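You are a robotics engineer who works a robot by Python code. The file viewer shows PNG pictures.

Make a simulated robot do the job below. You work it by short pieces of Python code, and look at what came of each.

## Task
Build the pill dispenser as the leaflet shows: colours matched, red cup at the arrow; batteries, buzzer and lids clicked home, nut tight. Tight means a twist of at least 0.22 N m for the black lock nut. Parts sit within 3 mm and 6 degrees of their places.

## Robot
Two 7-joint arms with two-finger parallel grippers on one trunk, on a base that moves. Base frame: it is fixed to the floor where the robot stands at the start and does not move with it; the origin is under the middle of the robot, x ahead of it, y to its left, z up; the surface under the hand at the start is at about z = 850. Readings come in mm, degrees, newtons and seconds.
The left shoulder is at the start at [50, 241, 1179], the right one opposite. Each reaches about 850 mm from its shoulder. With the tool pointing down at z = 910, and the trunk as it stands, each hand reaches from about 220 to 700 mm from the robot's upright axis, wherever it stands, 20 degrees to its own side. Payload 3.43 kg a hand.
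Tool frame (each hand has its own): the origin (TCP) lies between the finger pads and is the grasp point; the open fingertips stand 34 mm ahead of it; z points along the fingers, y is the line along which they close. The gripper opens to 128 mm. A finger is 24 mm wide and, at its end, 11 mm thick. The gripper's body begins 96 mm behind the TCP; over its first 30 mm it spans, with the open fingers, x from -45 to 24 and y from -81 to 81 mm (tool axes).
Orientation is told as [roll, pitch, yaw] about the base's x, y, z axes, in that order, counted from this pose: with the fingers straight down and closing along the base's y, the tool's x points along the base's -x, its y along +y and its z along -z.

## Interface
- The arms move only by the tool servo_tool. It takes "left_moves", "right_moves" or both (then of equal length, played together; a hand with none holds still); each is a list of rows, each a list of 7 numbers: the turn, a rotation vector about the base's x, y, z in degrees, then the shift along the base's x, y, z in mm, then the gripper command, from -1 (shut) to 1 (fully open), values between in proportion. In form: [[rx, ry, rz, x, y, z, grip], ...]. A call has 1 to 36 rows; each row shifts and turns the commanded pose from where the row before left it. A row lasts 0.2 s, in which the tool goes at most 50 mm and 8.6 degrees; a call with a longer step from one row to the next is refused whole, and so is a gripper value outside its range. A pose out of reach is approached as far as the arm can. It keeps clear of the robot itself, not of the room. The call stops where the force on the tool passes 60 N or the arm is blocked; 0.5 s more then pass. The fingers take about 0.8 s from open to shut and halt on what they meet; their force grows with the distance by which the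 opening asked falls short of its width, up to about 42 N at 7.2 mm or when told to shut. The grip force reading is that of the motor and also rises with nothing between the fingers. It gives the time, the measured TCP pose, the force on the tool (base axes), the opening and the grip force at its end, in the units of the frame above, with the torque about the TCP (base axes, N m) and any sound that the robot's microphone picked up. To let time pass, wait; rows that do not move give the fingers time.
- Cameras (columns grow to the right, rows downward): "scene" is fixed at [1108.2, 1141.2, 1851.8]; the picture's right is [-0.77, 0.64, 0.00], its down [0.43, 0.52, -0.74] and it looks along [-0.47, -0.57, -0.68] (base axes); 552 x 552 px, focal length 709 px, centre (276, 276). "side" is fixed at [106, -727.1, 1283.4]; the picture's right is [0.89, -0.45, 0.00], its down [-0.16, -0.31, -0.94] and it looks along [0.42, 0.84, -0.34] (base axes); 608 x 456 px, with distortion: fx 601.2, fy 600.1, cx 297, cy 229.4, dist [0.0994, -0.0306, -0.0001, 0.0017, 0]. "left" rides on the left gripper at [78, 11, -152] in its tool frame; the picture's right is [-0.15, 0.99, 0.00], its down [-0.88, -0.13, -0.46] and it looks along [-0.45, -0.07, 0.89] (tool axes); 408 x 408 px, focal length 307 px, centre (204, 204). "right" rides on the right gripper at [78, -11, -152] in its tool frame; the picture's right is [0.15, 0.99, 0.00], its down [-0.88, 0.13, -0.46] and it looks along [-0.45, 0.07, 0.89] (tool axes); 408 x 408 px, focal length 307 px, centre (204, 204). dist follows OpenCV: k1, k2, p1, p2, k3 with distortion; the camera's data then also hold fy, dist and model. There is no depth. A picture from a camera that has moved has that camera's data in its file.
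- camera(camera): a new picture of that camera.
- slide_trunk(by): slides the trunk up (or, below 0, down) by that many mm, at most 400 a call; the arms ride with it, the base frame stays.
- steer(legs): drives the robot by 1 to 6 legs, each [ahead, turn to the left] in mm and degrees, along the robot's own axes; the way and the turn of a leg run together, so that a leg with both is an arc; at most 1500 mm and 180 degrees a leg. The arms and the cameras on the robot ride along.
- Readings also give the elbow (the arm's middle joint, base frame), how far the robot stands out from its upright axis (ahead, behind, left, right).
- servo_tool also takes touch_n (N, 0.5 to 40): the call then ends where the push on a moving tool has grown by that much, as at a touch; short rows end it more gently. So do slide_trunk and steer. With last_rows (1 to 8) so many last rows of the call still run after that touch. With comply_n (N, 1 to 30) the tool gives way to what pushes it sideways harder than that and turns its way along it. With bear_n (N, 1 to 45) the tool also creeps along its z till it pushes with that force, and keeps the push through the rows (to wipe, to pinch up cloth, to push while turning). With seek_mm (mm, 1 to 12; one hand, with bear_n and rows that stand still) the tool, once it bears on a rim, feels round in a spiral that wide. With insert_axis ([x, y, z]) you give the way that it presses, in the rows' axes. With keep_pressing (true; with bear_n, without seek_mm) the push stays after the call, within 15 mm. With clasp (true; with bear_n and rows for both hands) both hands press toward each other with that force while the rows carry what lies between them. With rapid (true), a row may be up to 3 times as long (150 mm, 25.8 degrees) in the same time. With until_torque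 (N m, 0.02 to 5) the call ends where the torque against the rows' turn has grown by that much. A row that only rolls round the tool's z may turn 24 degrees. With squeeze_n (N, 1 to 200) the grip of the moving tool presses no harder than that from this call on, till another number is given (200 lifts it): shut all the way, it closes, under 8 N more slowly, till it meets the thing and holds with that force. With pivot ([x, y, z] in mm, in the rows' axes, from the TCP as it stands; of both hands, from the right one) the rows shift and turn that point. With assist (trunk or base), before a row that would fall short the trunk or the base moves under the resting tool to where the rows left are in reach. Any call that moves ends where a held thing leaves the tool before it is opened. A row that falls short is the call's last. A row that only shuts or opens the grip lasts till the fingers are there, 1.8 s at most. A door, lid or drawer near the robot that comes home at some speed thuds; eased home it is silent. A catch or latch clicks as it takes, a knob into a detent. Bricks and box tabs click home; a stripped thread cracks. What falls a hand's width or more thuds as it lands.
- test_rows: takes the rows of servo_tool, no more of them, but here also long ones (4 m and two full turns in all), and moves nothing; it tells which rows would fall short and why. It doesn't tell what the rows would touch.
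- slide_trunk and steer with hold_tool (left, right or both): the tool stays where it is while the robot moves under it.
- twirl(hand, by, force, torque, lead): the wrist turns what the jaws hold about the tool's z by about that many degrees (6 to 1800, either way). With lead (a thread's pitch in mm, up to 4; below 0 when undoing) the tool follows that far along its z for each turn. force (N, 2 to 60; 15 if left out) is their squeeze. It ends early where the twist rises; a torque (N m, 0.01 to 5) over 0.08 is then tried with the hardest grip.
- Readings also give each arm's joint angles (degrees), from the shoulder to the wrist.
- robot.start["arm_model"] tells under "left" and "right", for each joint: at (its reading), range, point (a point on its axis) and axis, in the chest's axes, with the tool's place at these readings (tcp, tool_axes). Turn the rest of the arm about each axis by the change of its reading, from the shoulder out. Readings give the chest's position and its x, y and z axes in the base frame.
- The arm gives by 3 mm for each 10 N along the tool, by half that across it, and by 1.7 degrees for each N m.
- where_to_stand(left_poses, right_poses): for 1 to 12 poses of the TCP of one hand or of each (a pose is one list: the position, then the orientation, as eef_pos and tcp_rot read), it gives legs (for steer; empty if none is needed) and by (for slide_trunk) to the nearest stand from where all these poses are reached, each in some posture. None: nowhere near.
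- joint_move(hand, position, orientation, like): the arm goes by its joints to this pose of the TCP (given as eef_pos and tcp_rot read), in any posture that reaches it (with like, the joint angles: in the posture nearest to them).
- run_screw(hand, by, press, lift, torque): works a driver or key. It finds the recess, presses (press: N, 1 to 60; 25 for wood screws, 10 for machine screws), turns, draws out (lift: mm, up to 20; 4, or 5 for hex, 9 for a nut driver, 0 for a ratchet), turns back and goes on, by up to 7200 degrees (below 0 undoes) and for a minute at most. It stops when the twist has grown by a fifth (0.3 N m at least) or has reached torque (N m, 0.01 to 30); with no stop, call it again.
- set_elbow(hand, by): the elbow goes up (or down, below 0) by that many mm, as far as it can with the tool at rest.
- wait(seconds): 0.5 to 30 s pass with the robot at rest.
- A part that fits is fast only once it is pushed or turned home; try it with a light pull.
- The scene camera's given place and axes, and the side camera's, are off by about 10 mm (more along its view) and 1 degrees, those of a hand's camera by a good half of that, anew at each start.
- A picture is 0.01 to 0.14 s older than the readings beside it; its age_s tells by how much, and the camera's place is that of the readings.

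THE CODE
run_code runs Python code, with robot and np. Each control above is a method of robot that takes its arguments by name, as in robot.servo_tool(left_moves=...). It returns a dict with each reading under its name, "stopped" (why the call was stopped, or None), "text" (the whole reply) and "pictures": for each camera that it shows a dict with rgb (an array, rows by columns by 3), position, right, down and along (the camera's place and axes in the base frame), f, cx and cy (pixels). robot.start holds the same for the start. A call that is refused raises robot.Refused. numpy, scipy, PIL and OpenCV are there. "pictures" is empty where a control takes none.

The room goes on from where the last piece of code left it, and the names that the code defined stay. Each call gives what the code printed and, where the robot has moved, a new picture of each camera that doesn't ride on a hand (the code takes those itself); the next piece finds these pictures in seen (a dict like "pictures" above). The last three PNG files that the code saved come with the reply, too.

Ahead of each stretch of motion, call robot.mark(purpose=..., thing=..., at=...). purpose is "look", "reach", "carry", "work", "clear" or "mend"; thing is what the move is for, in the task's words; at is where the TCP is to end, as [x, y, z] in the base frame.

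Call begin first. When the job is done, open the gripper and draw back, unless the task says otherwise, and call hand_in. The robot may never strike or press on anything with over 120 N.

Request:
begin()

```text
The code runs in /workdir/runs/start0.
time_s: 0.0
left_eef_pos: [187.1, 240.1, 1205.5]
left_tcp_rot: [-0.2, -0.1, 0.1]
left_wrist_force: [-0.1, 0.4, 0.8]
left_torque: [-0.02, -0.01, 0.0]
left_grip_width: 128.0
left_finger_force: 0.0
left_joint angles: [18.2, 131.0, 36.3, 129.3, -23.4, 97.2, -128.2]
left_elbow: [-0.0, 469.5, 1387.0]
right_eef_pos: [371.9, 27.1, 1184.6]
right_tcp_rot: [0.1, 0.0, 0.0]
right_wrist_force: [-0.1, -0.1, 0.6]
right_torque: [-0.01, 0.0, 0.01]
right_grip_width: 128.1
right_finger_force: 0.0
right_joint angles: [123.7, 7.0, -85.9, 83.1, -57.2, 101.0, -99.4]
right_elbow: [307.3, -261.7, 1349.7]
trunk travel left (down, up): [-350.0, 51.0]
robot x, y, heading: [-2.1, 2.2, 0.2]
stands out: [417.0, 280.0, 538.0, 316.0]
chest position: [0.8, 0.1, 1178.9]
chest axes: [[1.0, 0.0, 0.0], [0.0, 1.0, 0.0], [0.0, 0.0, 1.0]]
at 0 s; pictures: scene, side
```

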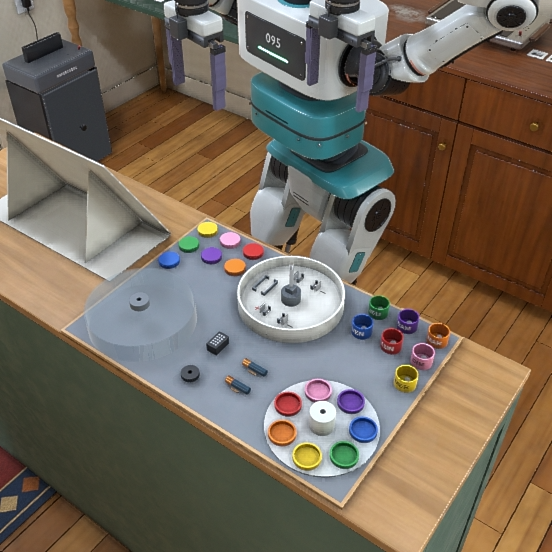

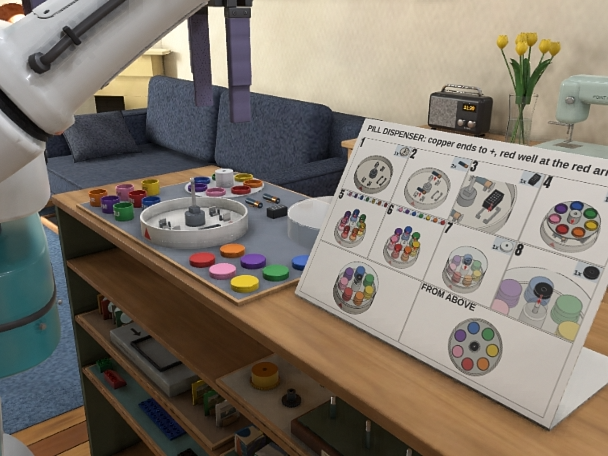

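```python
from PIL import Image
import numpy as np, cv2, json
print(robot.start.keys())
print(robot.start['arm_model'])
P={}
for c in ['scene','side','left','right']:
    r=robot.camera(camera=c)
    P[c]=r['pictures'][c]
    print(c,{k:(v if k!='rgb' else v.shape) for k,v in P[c].items()})
def save(a,name,box=None,s=2):
    im=Image.fromarray(a)
    if box: im=im.crop(box)
    im=im.resize((int(im.width*s),int(im.height*s)),Image.LANCZOS); im.save(name)
save(P['side']['rgb'],'a.png',(290,110,608,440),4)
save(P['scene']['rgb'],'b.png',(50,200,480,520),3)
save(np.hstack([P['left']['rgb'],P['right']['rgb']]),'c.png',None,2)
```

```text
dict_keys(['stopped', 'text', 'time_s', 'left_eef_pos', 'left_tcp_rot', 'left_wrist_force', 'left_torque', 'left_grip_width', 'left_finger_force', 'left_joint angles', 'left_elbow', 'right_eef_pos', 'right_tcp_rot', 'right_wrist_force', 'right_torque', 'right_grip_width', 'right_finger_force', 'right_joint angles', 'right_elbow', 'trunk travel left (down, up)', 'robot x, y, heading', 'stands out', 'chest position', 'chest axes', 'pictures', 'arm_model'])
{'left': {'at': [18.16, 131.02, 36.32, 129.34, -23.36, 97.21, -128.18], 'range': [[-66.0, 170.0], [-23.0, 147.0], [-147.0, 147.0], [2.0, 144.0], [-164.0, 164.0], [-115.0, 115.0], [-172.0, 172.0]], 'point': [[50.0, 176.7, 0.0], [50.0, 241.1, 0.0], [31.0, 311.3, 58.0], [-0.9, 467.3, 206.9], [62.8, 399.2, 237.3], [188.1, 240.3, 263.3], [188.2, 240.3, 208.3]], 'axis': [[0.0, -1.0, 0.0], [0.9502, 0.0, 0.3116], [0.2045, -0.7544, -0.6237], [0.7522, 0.5288, -0.393], [-0.6141, 0.7789, -0.1273], [0.7853, 0.6191, 0.0003], [-0.0014, 0.0013, 1.0]], 'slides': [False, False, False, False, False, False, False], 'tcp': [188.5, 240.0, 27.3], 'tool_axes': [[-1.0, -0.0013, -0.0014], [-0.0013, 1.0, -0.0013], [0.0014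, -0.0013, -1.0]]}, 'right': {'at': [123.74, 7.02, -85.86, 83.07, -57.2, 101.05, -99.39], 'range': [[-66.0, 170.0], [-23.0, 147.0], [-147.0, 147.0], [2.0, 144.0], [-164.0, 164.0], [-115.0, 115.0], [-172.0, 172.0]], 'point': [[50.0, -176.8, 0.0], [50.0, -241.2, 0.0], [126.8, -252.5, 51.3], [307.1, -259.2, 173.4], [338.7, -171.1, 202.6], [371.4, 26.3, 242.1], [371.5, 26.4, 187.1]], 'axis': [[0.0, -1.0, 0.0], [0.5554, 0.0, -0.8316], [0.8253, -0.1222, 0.5513], [-0.5613, -0.0717, 0.8245], [0.1604, 0.9679, 0.1933], [-0.9865, 0.1636, -0.0004], [0.0007, 0.0017, -1.0]], 'slides': [False, False, False, False, False, False, False], 'tcp': [371.6, 26.7, 6.1], 'tool_axes': [[-1.0, 0.0004, -0.0007], [0.0004, 1.0, 0.0017], [0.0007, 0.0017, -1.0]]}}
scene {'position': array([1108.2, 1141.2, 1851.8]), 'right': array([-0.7713,  0.6365,  0.    ]), 'down': array([ 0.4313,  0.5227, -0.7354]), 'along': array([-0.4681, -0.5672, -0.6776]), 'f': 709.4, 'cx': 276.0, 'cy': 276.0, 'age_s': 0.097, 'rgb': (552, 552, 3)}
side {'position': array([ 106. , -727.1, 1283.4]), 'right': array([ 0.8923, -0.4514,  0.    ]), 'down': array([-0.1553, -0.307 , -0.939 ]), 'along': array([ 0.4239,  0.8378, -0.344 ]), 'f': 601.2, 'cx': 297.0, 'cy': 229.4, 'fy': 600.1, 'dist': array([ 0.0994, -0.0306, -0.0001,  0.0017,  0.    ]), 'model': 'radial', 'age_s': 0.091, 'rgb': (456, 608, 3)}
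left {'position': array([ 109.7,  253.7, 1357.3]), 'right': array([ 0.1459,  0.9893, -0.002 ]), 'down': array([ 0.8803, -0.1289,  0.4567]), 'along': array([ 0.4516, -0.0683, -0.8896]), 'f': 307.4, 'cx': 204.0, 'cy': 204.0, 'age_s': 0.049, 'rgb': (408, 408, 3)}
right {'position': array([ 293.7,   14. , 1339.4]), 'right': array([-0.1464,  0.9892,  0.0023]), 'down': array([0.8802, 0.1292, 0.4568]), 'along': array([ 0.4515,  0.0689, -0.8896]), 'f': 307.4, 'cx': 204.0, 'cy': 204.0, 'age_s': 0.039, 'rgb': (408, 408, 3)}
at 0 s; pictures: a.png, b.png, c.png
```

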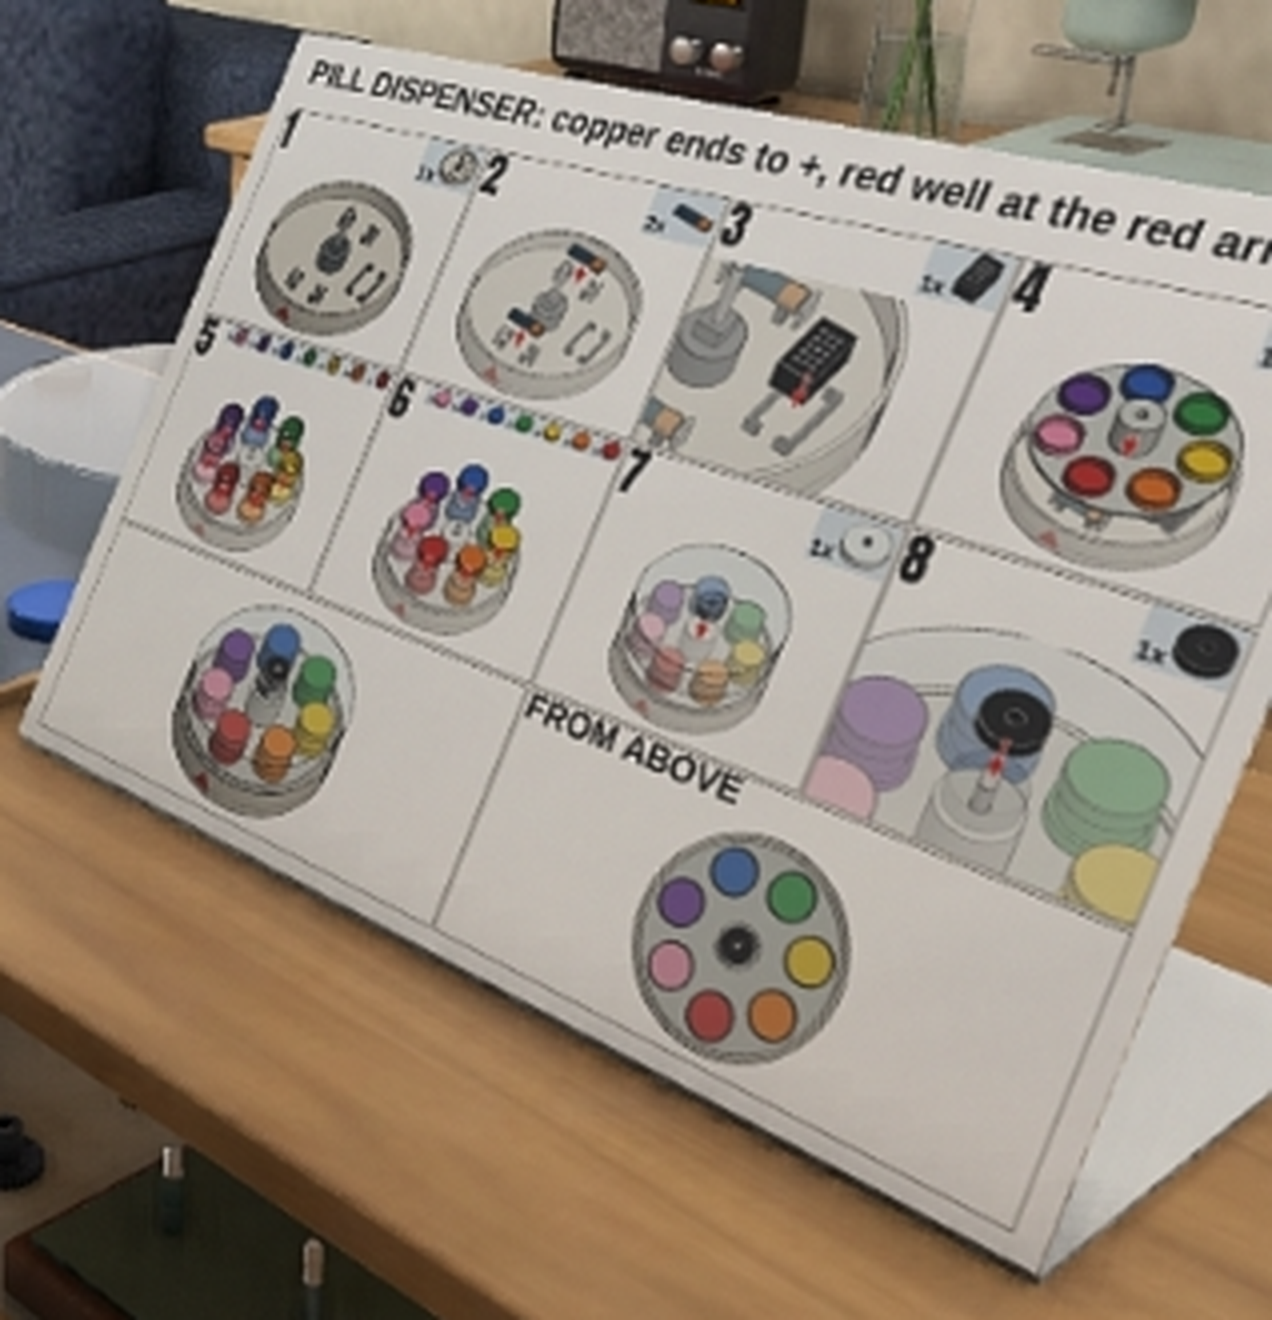

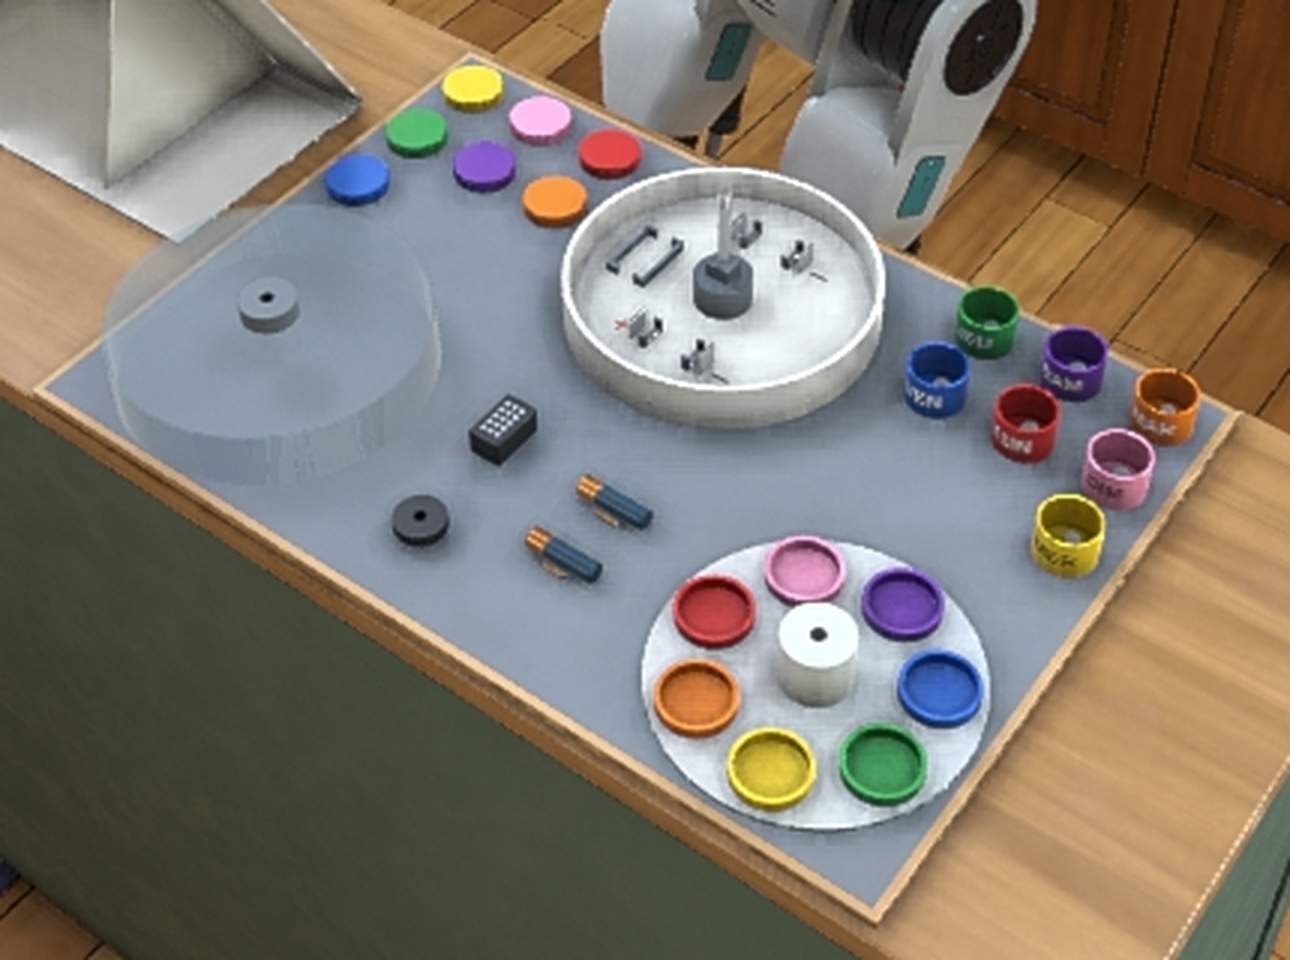

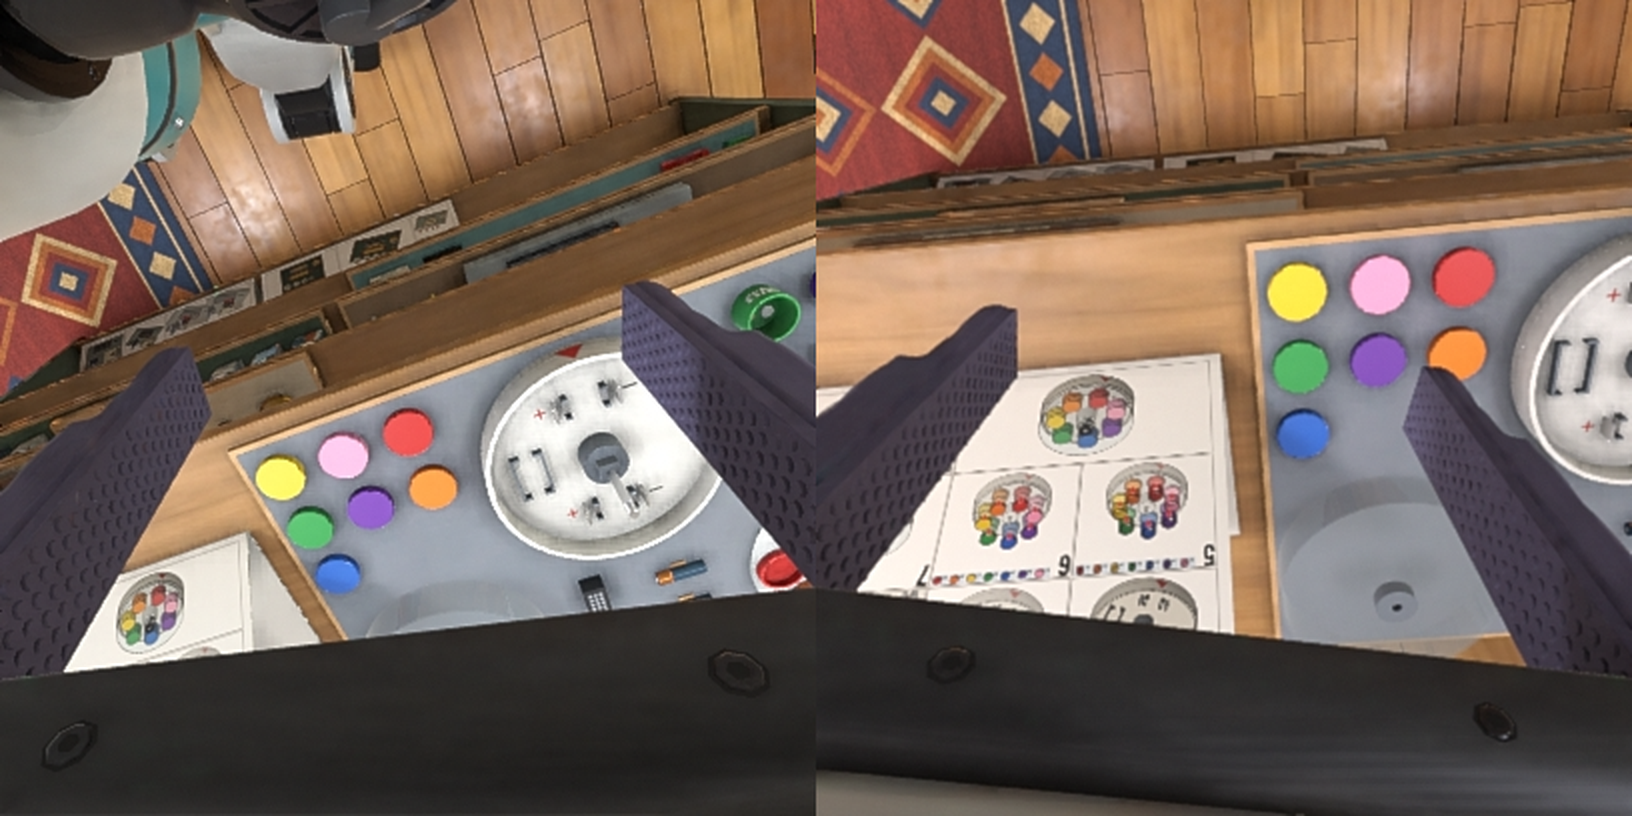

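```python
save(P['side']['rgb'],'a.png',(60,160,330,310),5)
save(P['left']['rgb'],'b.png',(225,150,408,320),7)
save(P['scene']['rgb'],'c.png',(170,240,360,405),7)
```

```text
at 0 s; pictures: a.png, b.png, c.png
```

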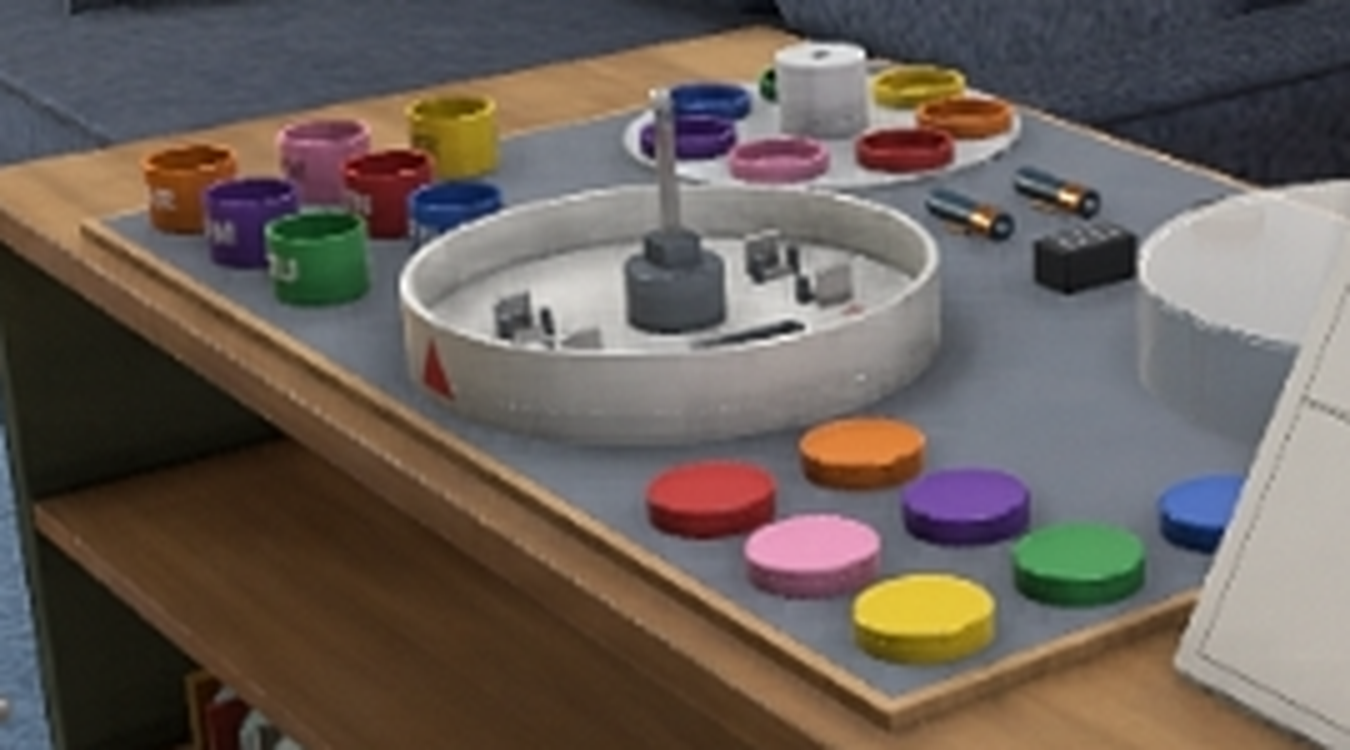

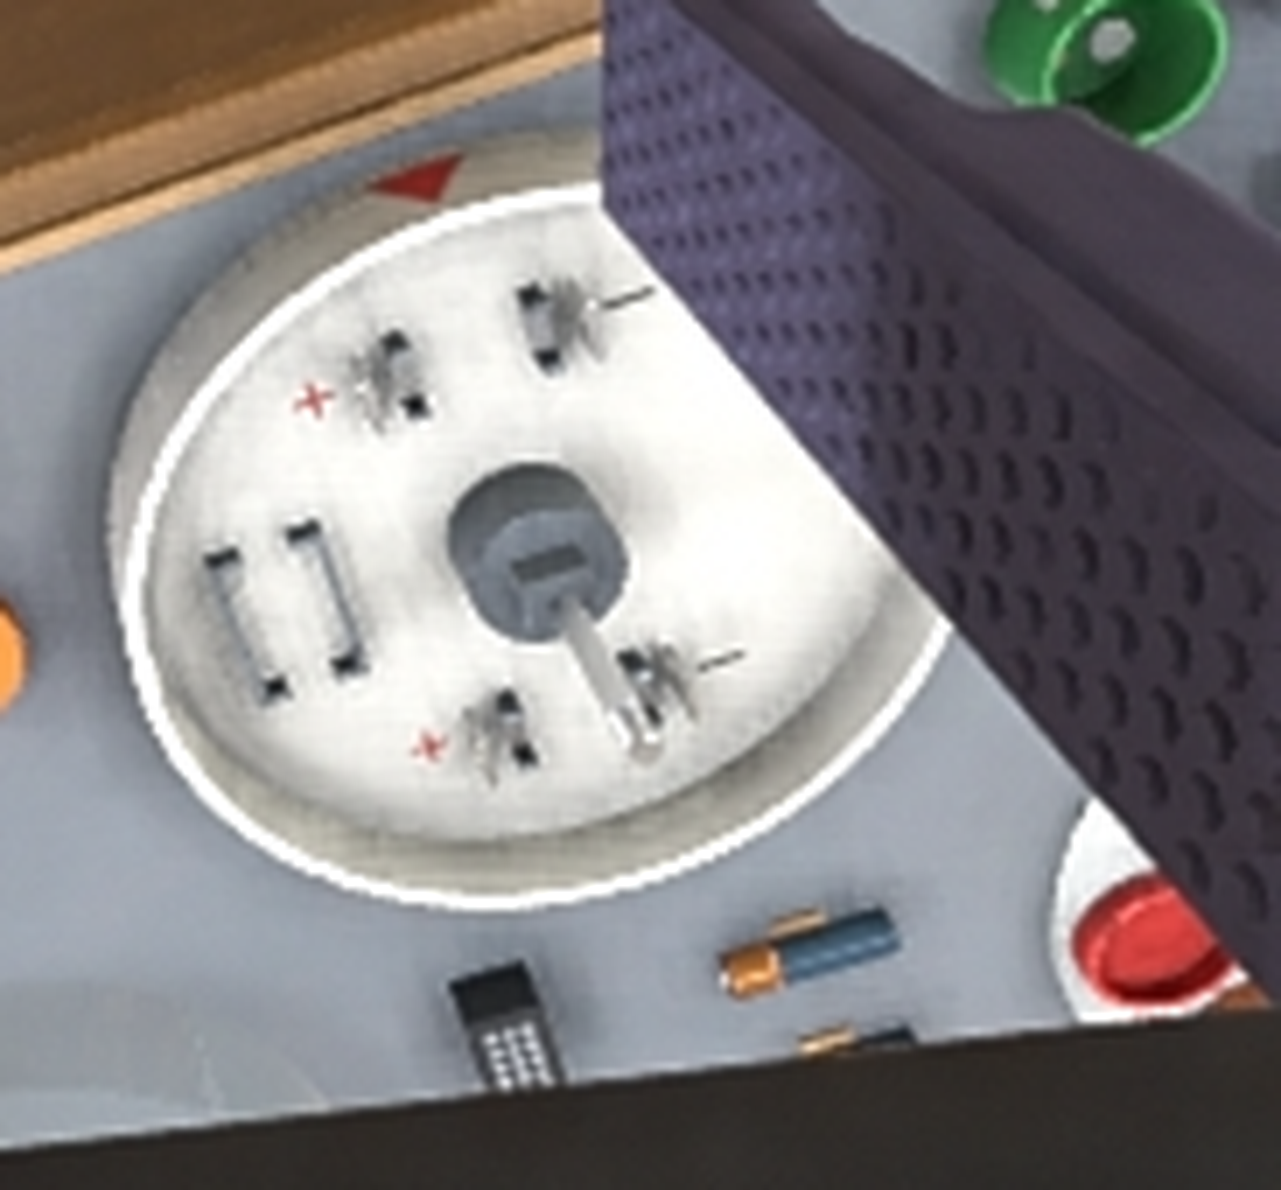

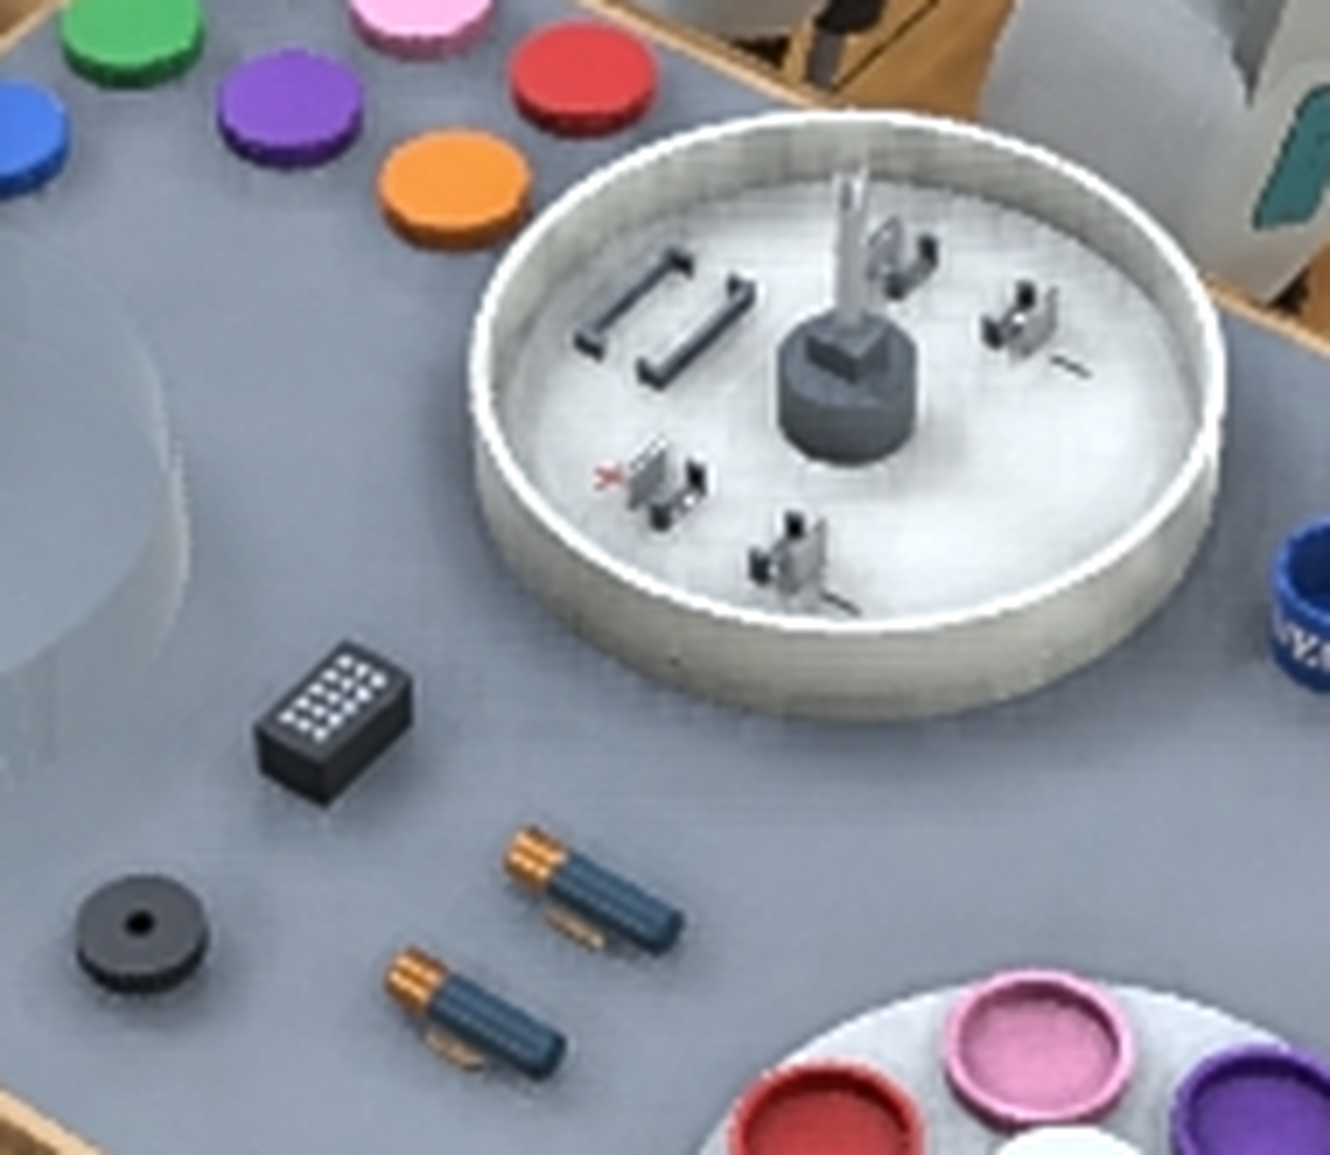

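```python
src=np.float32([[290+305/4,110+35/4],[290+20/4,110+735/4],[290+1040/4,110+1275/4],[290+1160/4,110+880/4]])
im=P['side']['rgb']
save(im,'a.png',(335,135,480,240),9)
save(im,'b.png',(440,150,608,350),7)
save(im,'c.png',(320,185,520,390),6)
```

```text
at 0 s; pictures: a.png, b.png, c.png
```

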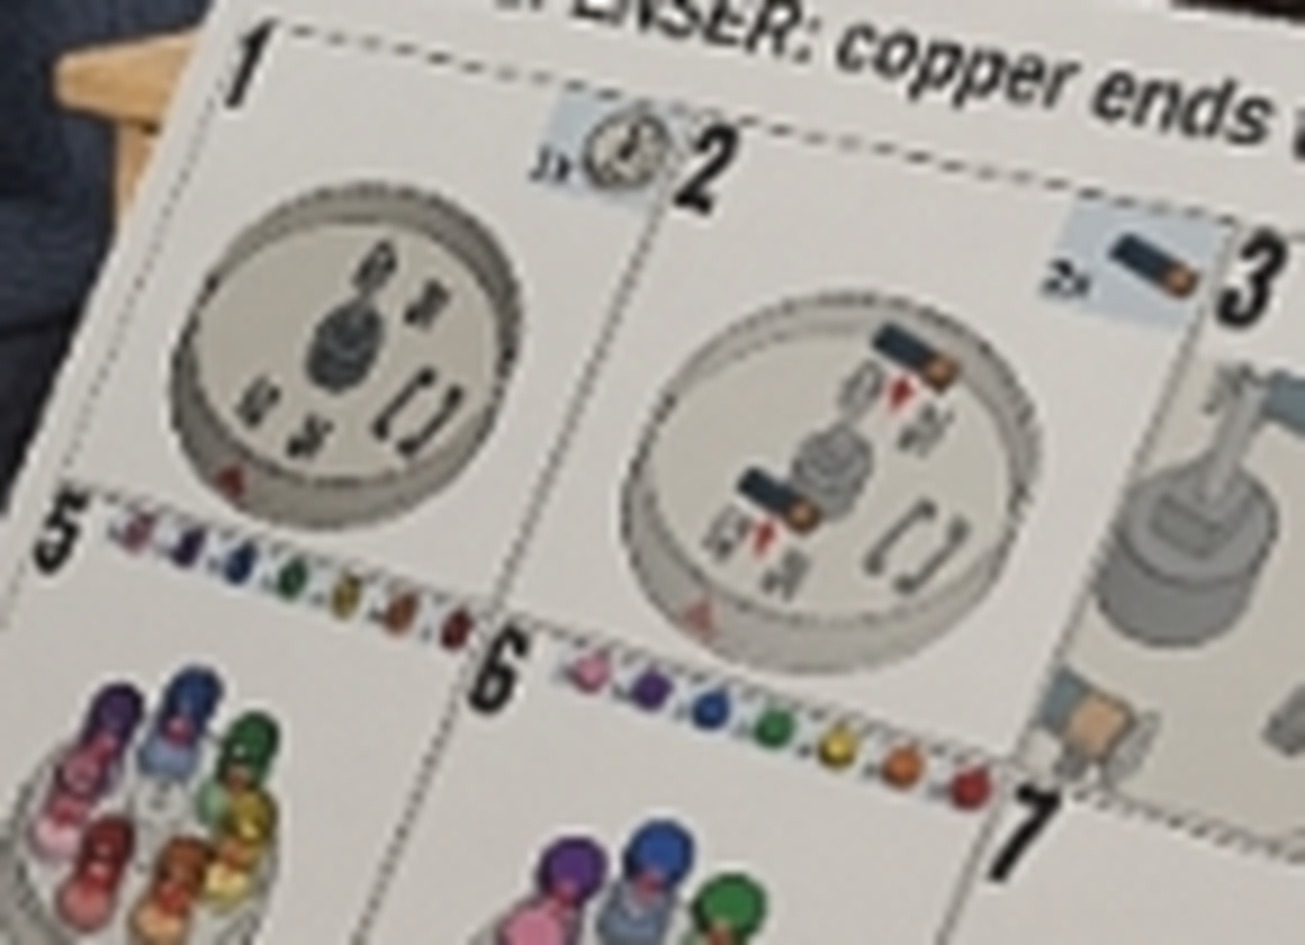

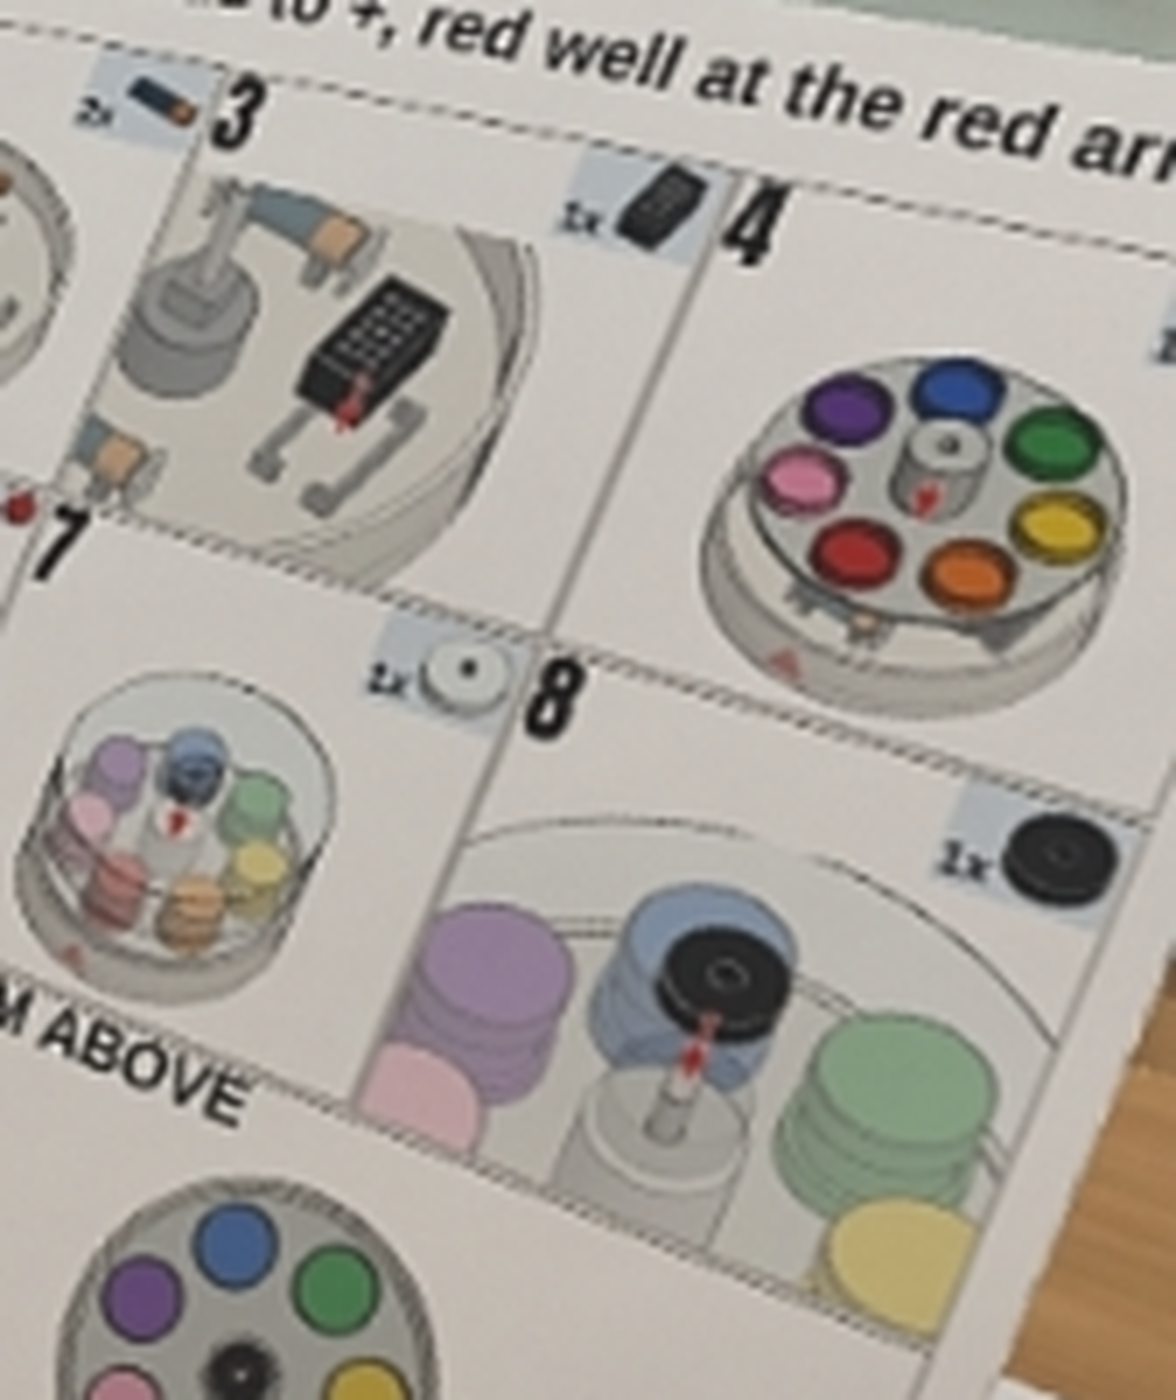

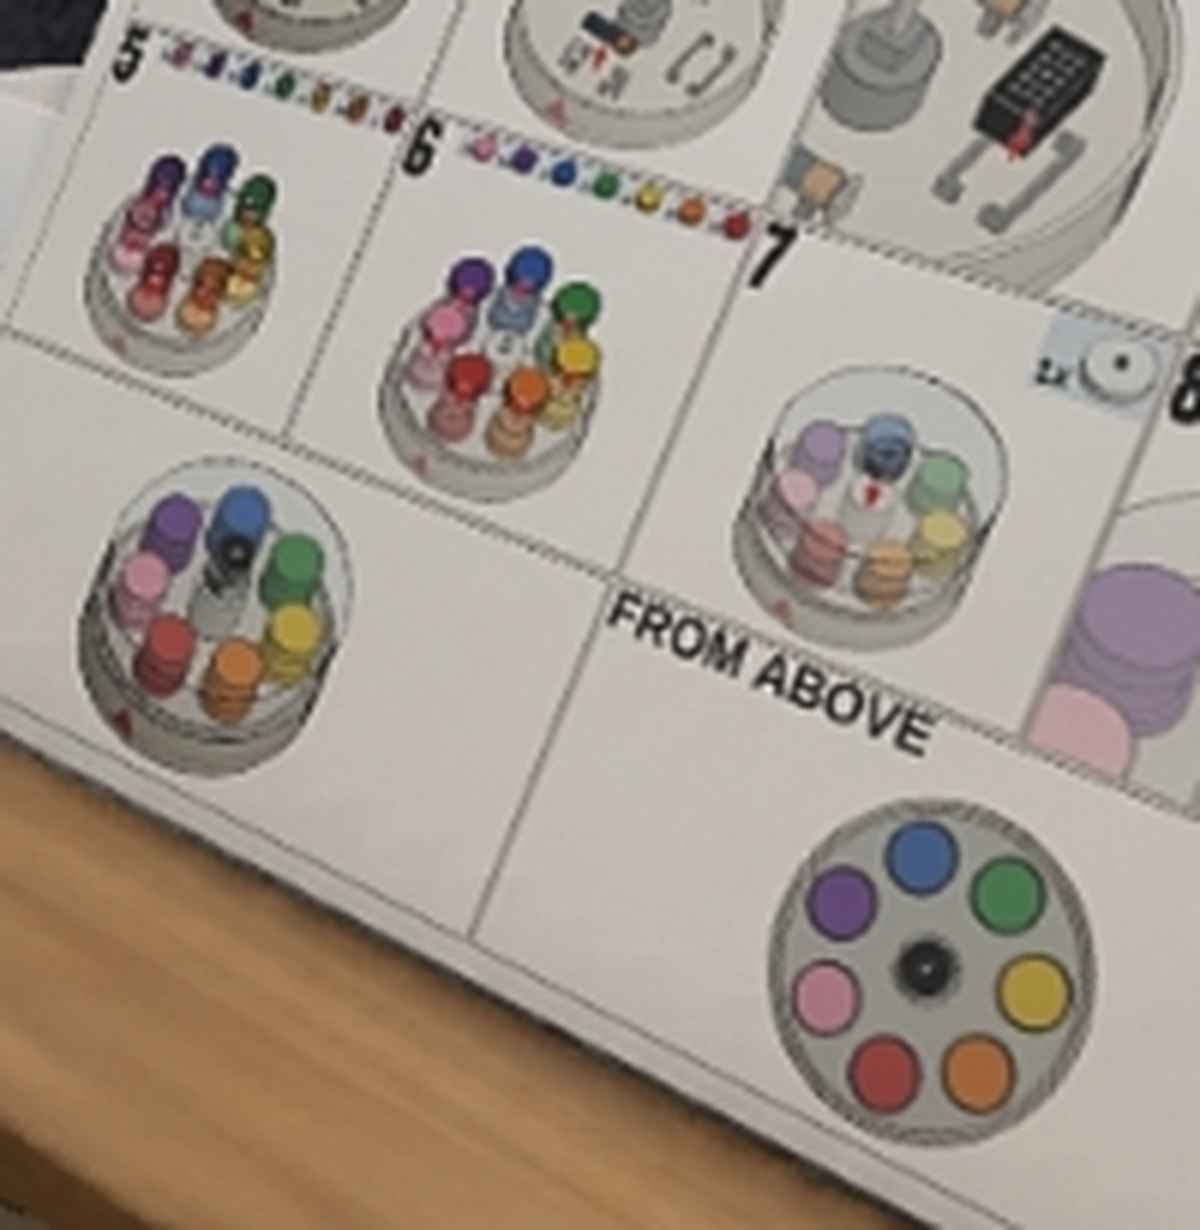

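```python
from scipy.spatial.transform import Rotation as Rot
from scipy.optimize import least_squares
def camR(c): 
    M=np.array([c['right'],c['down'],c['along']],float).T
    U,S,Vt=np.linalg.svd(M); return U@Vt
def proj(c,X):
    X=np.atleast_2d(np.array(X,float)); q=(X-c['position'])@camR(c)
    x=q[:,0]/q[:,2]; y=q[:,1]/q[:,2]
    if 'dist' in c:
        k1,k2,p1,p2,k3=c['dist']; r2=x*x+y*y; d=1+k1*r2+k2*r2*r2+k3*r2**3
        x,y=x*d+2*p1*x*y+p2*(r2+2*x*x), y*d+p1*(r2+2*y*y)+2*p2*x*y
    return np.c_[c['cx']+c['f']*x, c['cy']+c.get('fy',c['f'])*y]
def ray(c,uv):
    uv=np.atleast_2d(np.array(uv,float))
    if 'dist' in c:
        K=np.array([[c['f'],0,c['cx']],[0,c['fy'],c['cy']],[0,0,1]])
        n=cv2.undistortPoints(uv.reshape(-1,1,2),K,np.array(c['dist'])).reshape(-1,2)
    else: n=(uv-[c['cx'],c['cy']])/c['f']
    d=np.c_[n,np.ones(len(n))]@camR(c).T
    return d/np.linalg.norm(d,axis=1)[:,None]
def onz(c,uv,z):
    d=ray(c,uv); t=(z-c['position'][2])/d[:,2]
    return c['position']+d*t[:,None]
def tri(obs):
    A=np.zeros((3,3));b=np.zeros(3)
    for c,uv in obs:
        d=ray(c,uv)[0]; M=np.eye(3)-np.outer(d,d); A+=M;b+=M@c['position']
    X=np.linalg.solve(A,b)
    return X,[np.round(proj(c,X)[0]-uv,1) for c,uv in obs]
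np.set_printoptions(precision=2,suppress=True,linewidth=160)
# pixel convention: continuous coords, pixel i spans i..i+1
def sc(x,y): return np.array([50+x/3,200+y/3])
def sd(x,y): return np.array([60+x/5,160+y/5])
def lf(x,y): return np.array([x/2,y/2])
def rt(x,y): return np.array([(x-816)/2,y/2])
pts={
'lid_y':[('scene',sc(472,85)),('side',sd(924,606)),('left',lf(281,480)),('right',rt(1297,292))],
'lid_pk':[('scene',sc(540,116)),('side',sd(812,544)),('left',lf(343,457)),('right',rt(1380,285))],
'lid_r':[('scene',sc(610,150)),('side',sd(711,489)),('left',lf(408,434)),('right',rt(1464,277))],
'lid_g':[('scene',sc(416,129)),('side',sd(1079,552)),('left',lf(310,529)),('right',rt(1300,367))],
'lid_p':[('scene',sc(484,162)),('side',sd(966,495)),('left',lf(371,509)),('right',rt(1378,361))],
'lid_o':[('scene',sc(555,197)),('side',sd(862,443)),('left',lf(433,488))],
'lid_b':[('scene',sc(357,176)),('left',lf(338,576)),('right',rt(1303,436))],
'car_top':[('scene',sc(818,634)),('side',sd(821,54))],
'post':[('scene',np.array([170+851/7,240+180/7])),('side',sd(659,95)),('left',np.array([225+642/7,150+745/7]))],
'cover':[('scene',sc(266,297)),('right',rt(1397,607))],
'corner':[('scene',sc(470,54)),('side',sd(890,712)),('left',lf(229,451)),('right',rt(1247,243))],
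}
for k,v in pts.items():
    print(k,*tri([(P[c],uv) for c,uv in v]))
```

```text
lid_y [428.14  90.09 863.44] [array([ 4. , -4.2]), array([1.4, 6.3]), array([4.3, 3.2]), array([-2.3,  1.9])]
lid_pk [412.28 153.17 863.92] [array([ 4. , -3.7]), array([0.8, 5.8]), array([3.8, 4. ]), array([-2.6,  1.5])]
lid_r [396.94 216.52 863.62] [array([ 4.1, -3.4]), array([0.1, 5.3]), array([3.3, 4.3]), array([-3. ,  1.8])]
lid_g [490.38 105.54 863.46] [array([ 3.5, -4.1]), array([1.5, 6.2]), array([4.4, 3.1]), array([-2. ,  1.3])]
lid_p [475.28 168.98 863.77] [array([ 3.6, -3.5]), array([0.9, 5.6]), array([3.6, 3.6]), array([-2.1,  1.2])]
lid_o [460.72 230.67 863.39] [array([ 2.8, -3.1]), array([1.1, 5.6]), array([2.6, 4.3])]
lid_b [556.9  118.65 854.71] [array([ 1.3, -0.9]), array([3.5, 0.8]), array([-4.3, -0.9])]
car_top [601.79 649.4  905.96] [array([ 0.9, -0.4]), array([0.6, 0.2])]
post [441.04 389.7  959.27] [array([ 3.6, -2.5]), array([1.2, 4.6]), array([1.5, 5. ])]
cover [698.1  238.62 910.06] [array([0.9, 0.2]), array([-0.6,  0.6])]
corner [397.84  45.16 851.89] [array([ 4.2, -4.6]), array([1.2, 7.3]), array([5. , 4.2]), array([-2.3,  1.7])]
at 0 s; pictures: none, as the robot has not moved
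```

```python
def adj(c,d):
    c2=dict(c); R=Rot.from_rotvec(np.radians(d[:3])).as_matrix()@camR(c)
    c2['right'],c2['down'],c2['along']=R.T; c2['position']=np.array(c['position'])+d[3:]
    return c2
def l7(x,y): return np.array([225+x/7,150+y/7])
def s7(x,y): return np.array([170+x/7,240+y/7])
pts['buz']=[('scene',s7(333,697)),('side',sd(1086,238)),('left',l7(520,1065))]
pts['plus2']=[('scene',s7(609,477)),('left',l7(429,746)),('right',rt(1589,427)),('side',sd(852,310))]
pts['plus1']=[('left',l7(313,399)),('right',rt(1613,295))]
pts['minus1']=[('left',l7(627,299)),('scene',s7(1071,366))]
pts['cup_g']=[('scene',sc(988,309)),('side',sd(317,229)),('left',lf(774,318))]
pts['cup_o']=[('scene',sc(1168,393)),('side',sd(189,158))]
pts['cup_y']=[('scene',sc(1070,521)),('side',sd(452,107))]
pts['corner2']=[('scene',sc(1241,411)),('side',sd(82,223))]
pts['well_r']=[('scene',sc(714,606)),('side',sd(905,141))]
names=list(pts); cams=['scene','side','left','right']
X0=np.array([tri([(P[c],uv) for c,uv in pts[k]])[0] for k in names])
def res(p):
    D=p[:24].reshape(4,6); X=p[24:].reshape(-1,3); C={c:adj(P[c],D[i]) for i,c in enumerate(cams)}
    r=[]
    for k,x in zip(names,X):
        for c,uv in pts[k]: r+=list((proj(C[c],x)[0]-uv)/0.5)
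    for i,c in enumerate(cams):
        s=1 if i<2 else 0.55
        r+=list(D[i,:3]/(0.7*s))+list(D[i,3:]/(8*s))
    z=X[:7,2]; r+=list((z-z.mean())/0.3)
    return np.array(r)
s=least_squares(res,np.r_[np.zeros(24),X0.ravel()],loss='soft_l1')
D=s.x[:24].reshape(4,6); X=s.x[24:].reshape(-1,3); print(D); print(np.sqrt(np.mean(s.fun**2)))
C={c:adj(P[c],D[i]) for i,c in enumerate(cams)}
for k,x in zip(names,X): print(k,x,[np.round(proj(C[c],x)[0]-uv,1) for c,uv in pts[k]])
print('wheel',onz(C['left'],[lf(305,138),lf(350,130),lf(275,140)],80))
print('table edge',onz(C['side'],[sd(0,205),sd(730,735)],850), onz(C['right'],[rt(830,250),rt(1620,188)],850))
for k,uv,z in [('nut',sc(420,516),865),('bat1',sc(614,501),865),('bat2',sc(564,553),865),('cup_b',sc(937,365),885),('cup_r',sc(1028,409),885),('cup_p',sc(1076,349),885),('cup_pk',sc(1120,454),885)]:
    print(k,onz(C['scene'],uv,z))
```

```text
[[-0.37  0.15 -0.89 -3.06 -2.14  9.26]
 [ 0.08  0.46  0.41 -1.41 -3.8   0.28]
 [ 0.15  0.03  0.11  5.36  0.97 -1.62]
 [-0.18  0.38  0.04 -2.41  0.73 -0.4 ]]
0.38961945168472417
lid_y [416.23  90.58 873.44] [array([0.1, 0. ]), array([ 0.1, -0.1]), array([-0.2, -0.5]), array([0. , 0.3])]
lid_pk [400.82 152.77 873.48] [array([-0.1,  0.2]), array([0.1, 0. ]), array([-0.1, -0.1]), array([ 0.1, -0.1])]
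lid_r [385.59 215.08 873.38] [array([-0.2, -0.1]), array([-0.1, -0.1]), array([-0.3,  0. ]), array([0.2, 0.1])]
lid_g [477.4  105.38 873.45] [array([ 0.2, -0.1]), array([0.1, 0. ]), array([ 0.1, -0.1]), array([-0.1,  0.1])]
lid_p [462.57 167.76 873.45] [array([0. , 0.2]), array([0., 0.]), array([-0.3,  0.1]), array([ 0.2, -0. ])]
lid_o [447.29 230.3  873.44] [array([-0. ,  0.1]), array([-0.2, -0. ]), array([-0.1,  0.2])]
lid_b [540.28 120.99 873.48] [array([-0.2,  0.1]), array([ 0.2, -0.1]), array([-0.1, -0.1])]
car_top [583.22 642.03 906.94] [array([-0.,  0.]), array([-0., -0.])]
post [427.45 386.6  967.95] [array([ 0.2, -0.3]), array([0.4, 0.3]), array([ 0.2, -0. ])]
cover [677.17 231.05 921.56] [array([0.1, 0. ]), array([-0.1,  0.1])]
corner [386.75  46.57 862.22] [array([ 0.1, -0.1]), array([-0.1,  0.1]), array([0.2, 0.4]), array([-0.1, -0.1])]
buz [607.07 382.16 883.61] [array([-0.3, -0. ]), array([-0. , -0.1]), array([ 0.1, -0.3])]
plus2 [493.45 360.33 876.41] [array([ 0.1, -0.1]), array([0.4, 0.1]), array([-0.2, -0.5]), array([ 0.4, -0.1])]
plus1 [382.14 333.65 873.47] [array([-0., -0.]), array([0., 0.])]
minus1 [364.03 411.2  875.9 ] [array([ 0.1, -0.1]), array([-0.1, -0. ])]
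cup_g [313.39 517.42 892.46] [array([0.3, 0. ]), array([-0.3,  0.1]), array([-0.1,  0.4])]
cup_o [284.01 642.4  894.28] [array([ 0.2, -0.2]), array([0.3, 0.1])]
cup_y [408.42 672.28 894.87] [array([ 0.1, -0. ]), array([0.1, 0. ])]
corner2 [236.92 667.33 864.2 ] [array([-0.3,  0.2]), array([-0.4, -0.2])]
well_r [599.25 573.66 877.9 ] [array([-0.1,  0. ]), array([-0.1, -0. ])]
wheel [[162.25  50.45  80.  ]
 [160.93 137.78  80.  ]
 [157.44  -6.88  80.  ]]
table edge [[211.84 759.61 850.  ]
 [345.91  77.85 850.  ]] [[ 443.   -276.74  850.  ]
 [ 307.46  319.37  850.  ]]
nut [[683.32 399.52 865.  ]]
bat1 [[586.5 466.7 865. ]]
bat2 [[634.63 478.65 865.  ]]
cup_b [[369.42 526.29 885.  ]]
cup_r [[353.61 589.88 885.  ]]
cup_p [[291.48 574.19 885.  ]]
cup_pk [[338.62 651.8  885.  ]]
at 0 s; pictures: none, as the robot has not moved
```

```python
def ony(c,uv,y):
    d=ray(c,uv); t=(y-c['position'][1])/d[:,1]; return c['position']+d*t[:,None]
print(ony(C['side'],[(62,330),(52,190),(25,440)],0))
save(P['scene']['rgb'],'a.png',(200,0,460,300),4)
save(P['left']['rgb'],'b.png',(0,0,408,200),3)
L=[[583,642,930,0,0,13.6],[583,642,1030,0,0,13.6],[284,642,915,0,0,13.6],[408,672,915,0,0,13.6],[427,387,1030,0,0,13.6],[635,479,900,0,0,-76],[372,373,910,0,0,-76]]
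Rr=[[677,231,945,0,0,13.6],[677,231,1030,0,0,13.6],[416,90,898,0,0,13.6],[683,400,900,0,0,13.6],[427,387,1030,0,0,13.6],[607,382,900,0,0,13.6]]
print(robot.where_to_stand(left_poses=L,right_poses=Rr))
```

```text
[[ 137.68    0.    905.27]
 [ 150.63    0.   1085.26]
 [  77.2     0.    763.77]]
{'stopped': None, 'text': 'legs: None\nby: None', 'legs': None, 'by': None, 'pictures': {}}
at 0 s; pictures: scene, side, a.png, b.png
```

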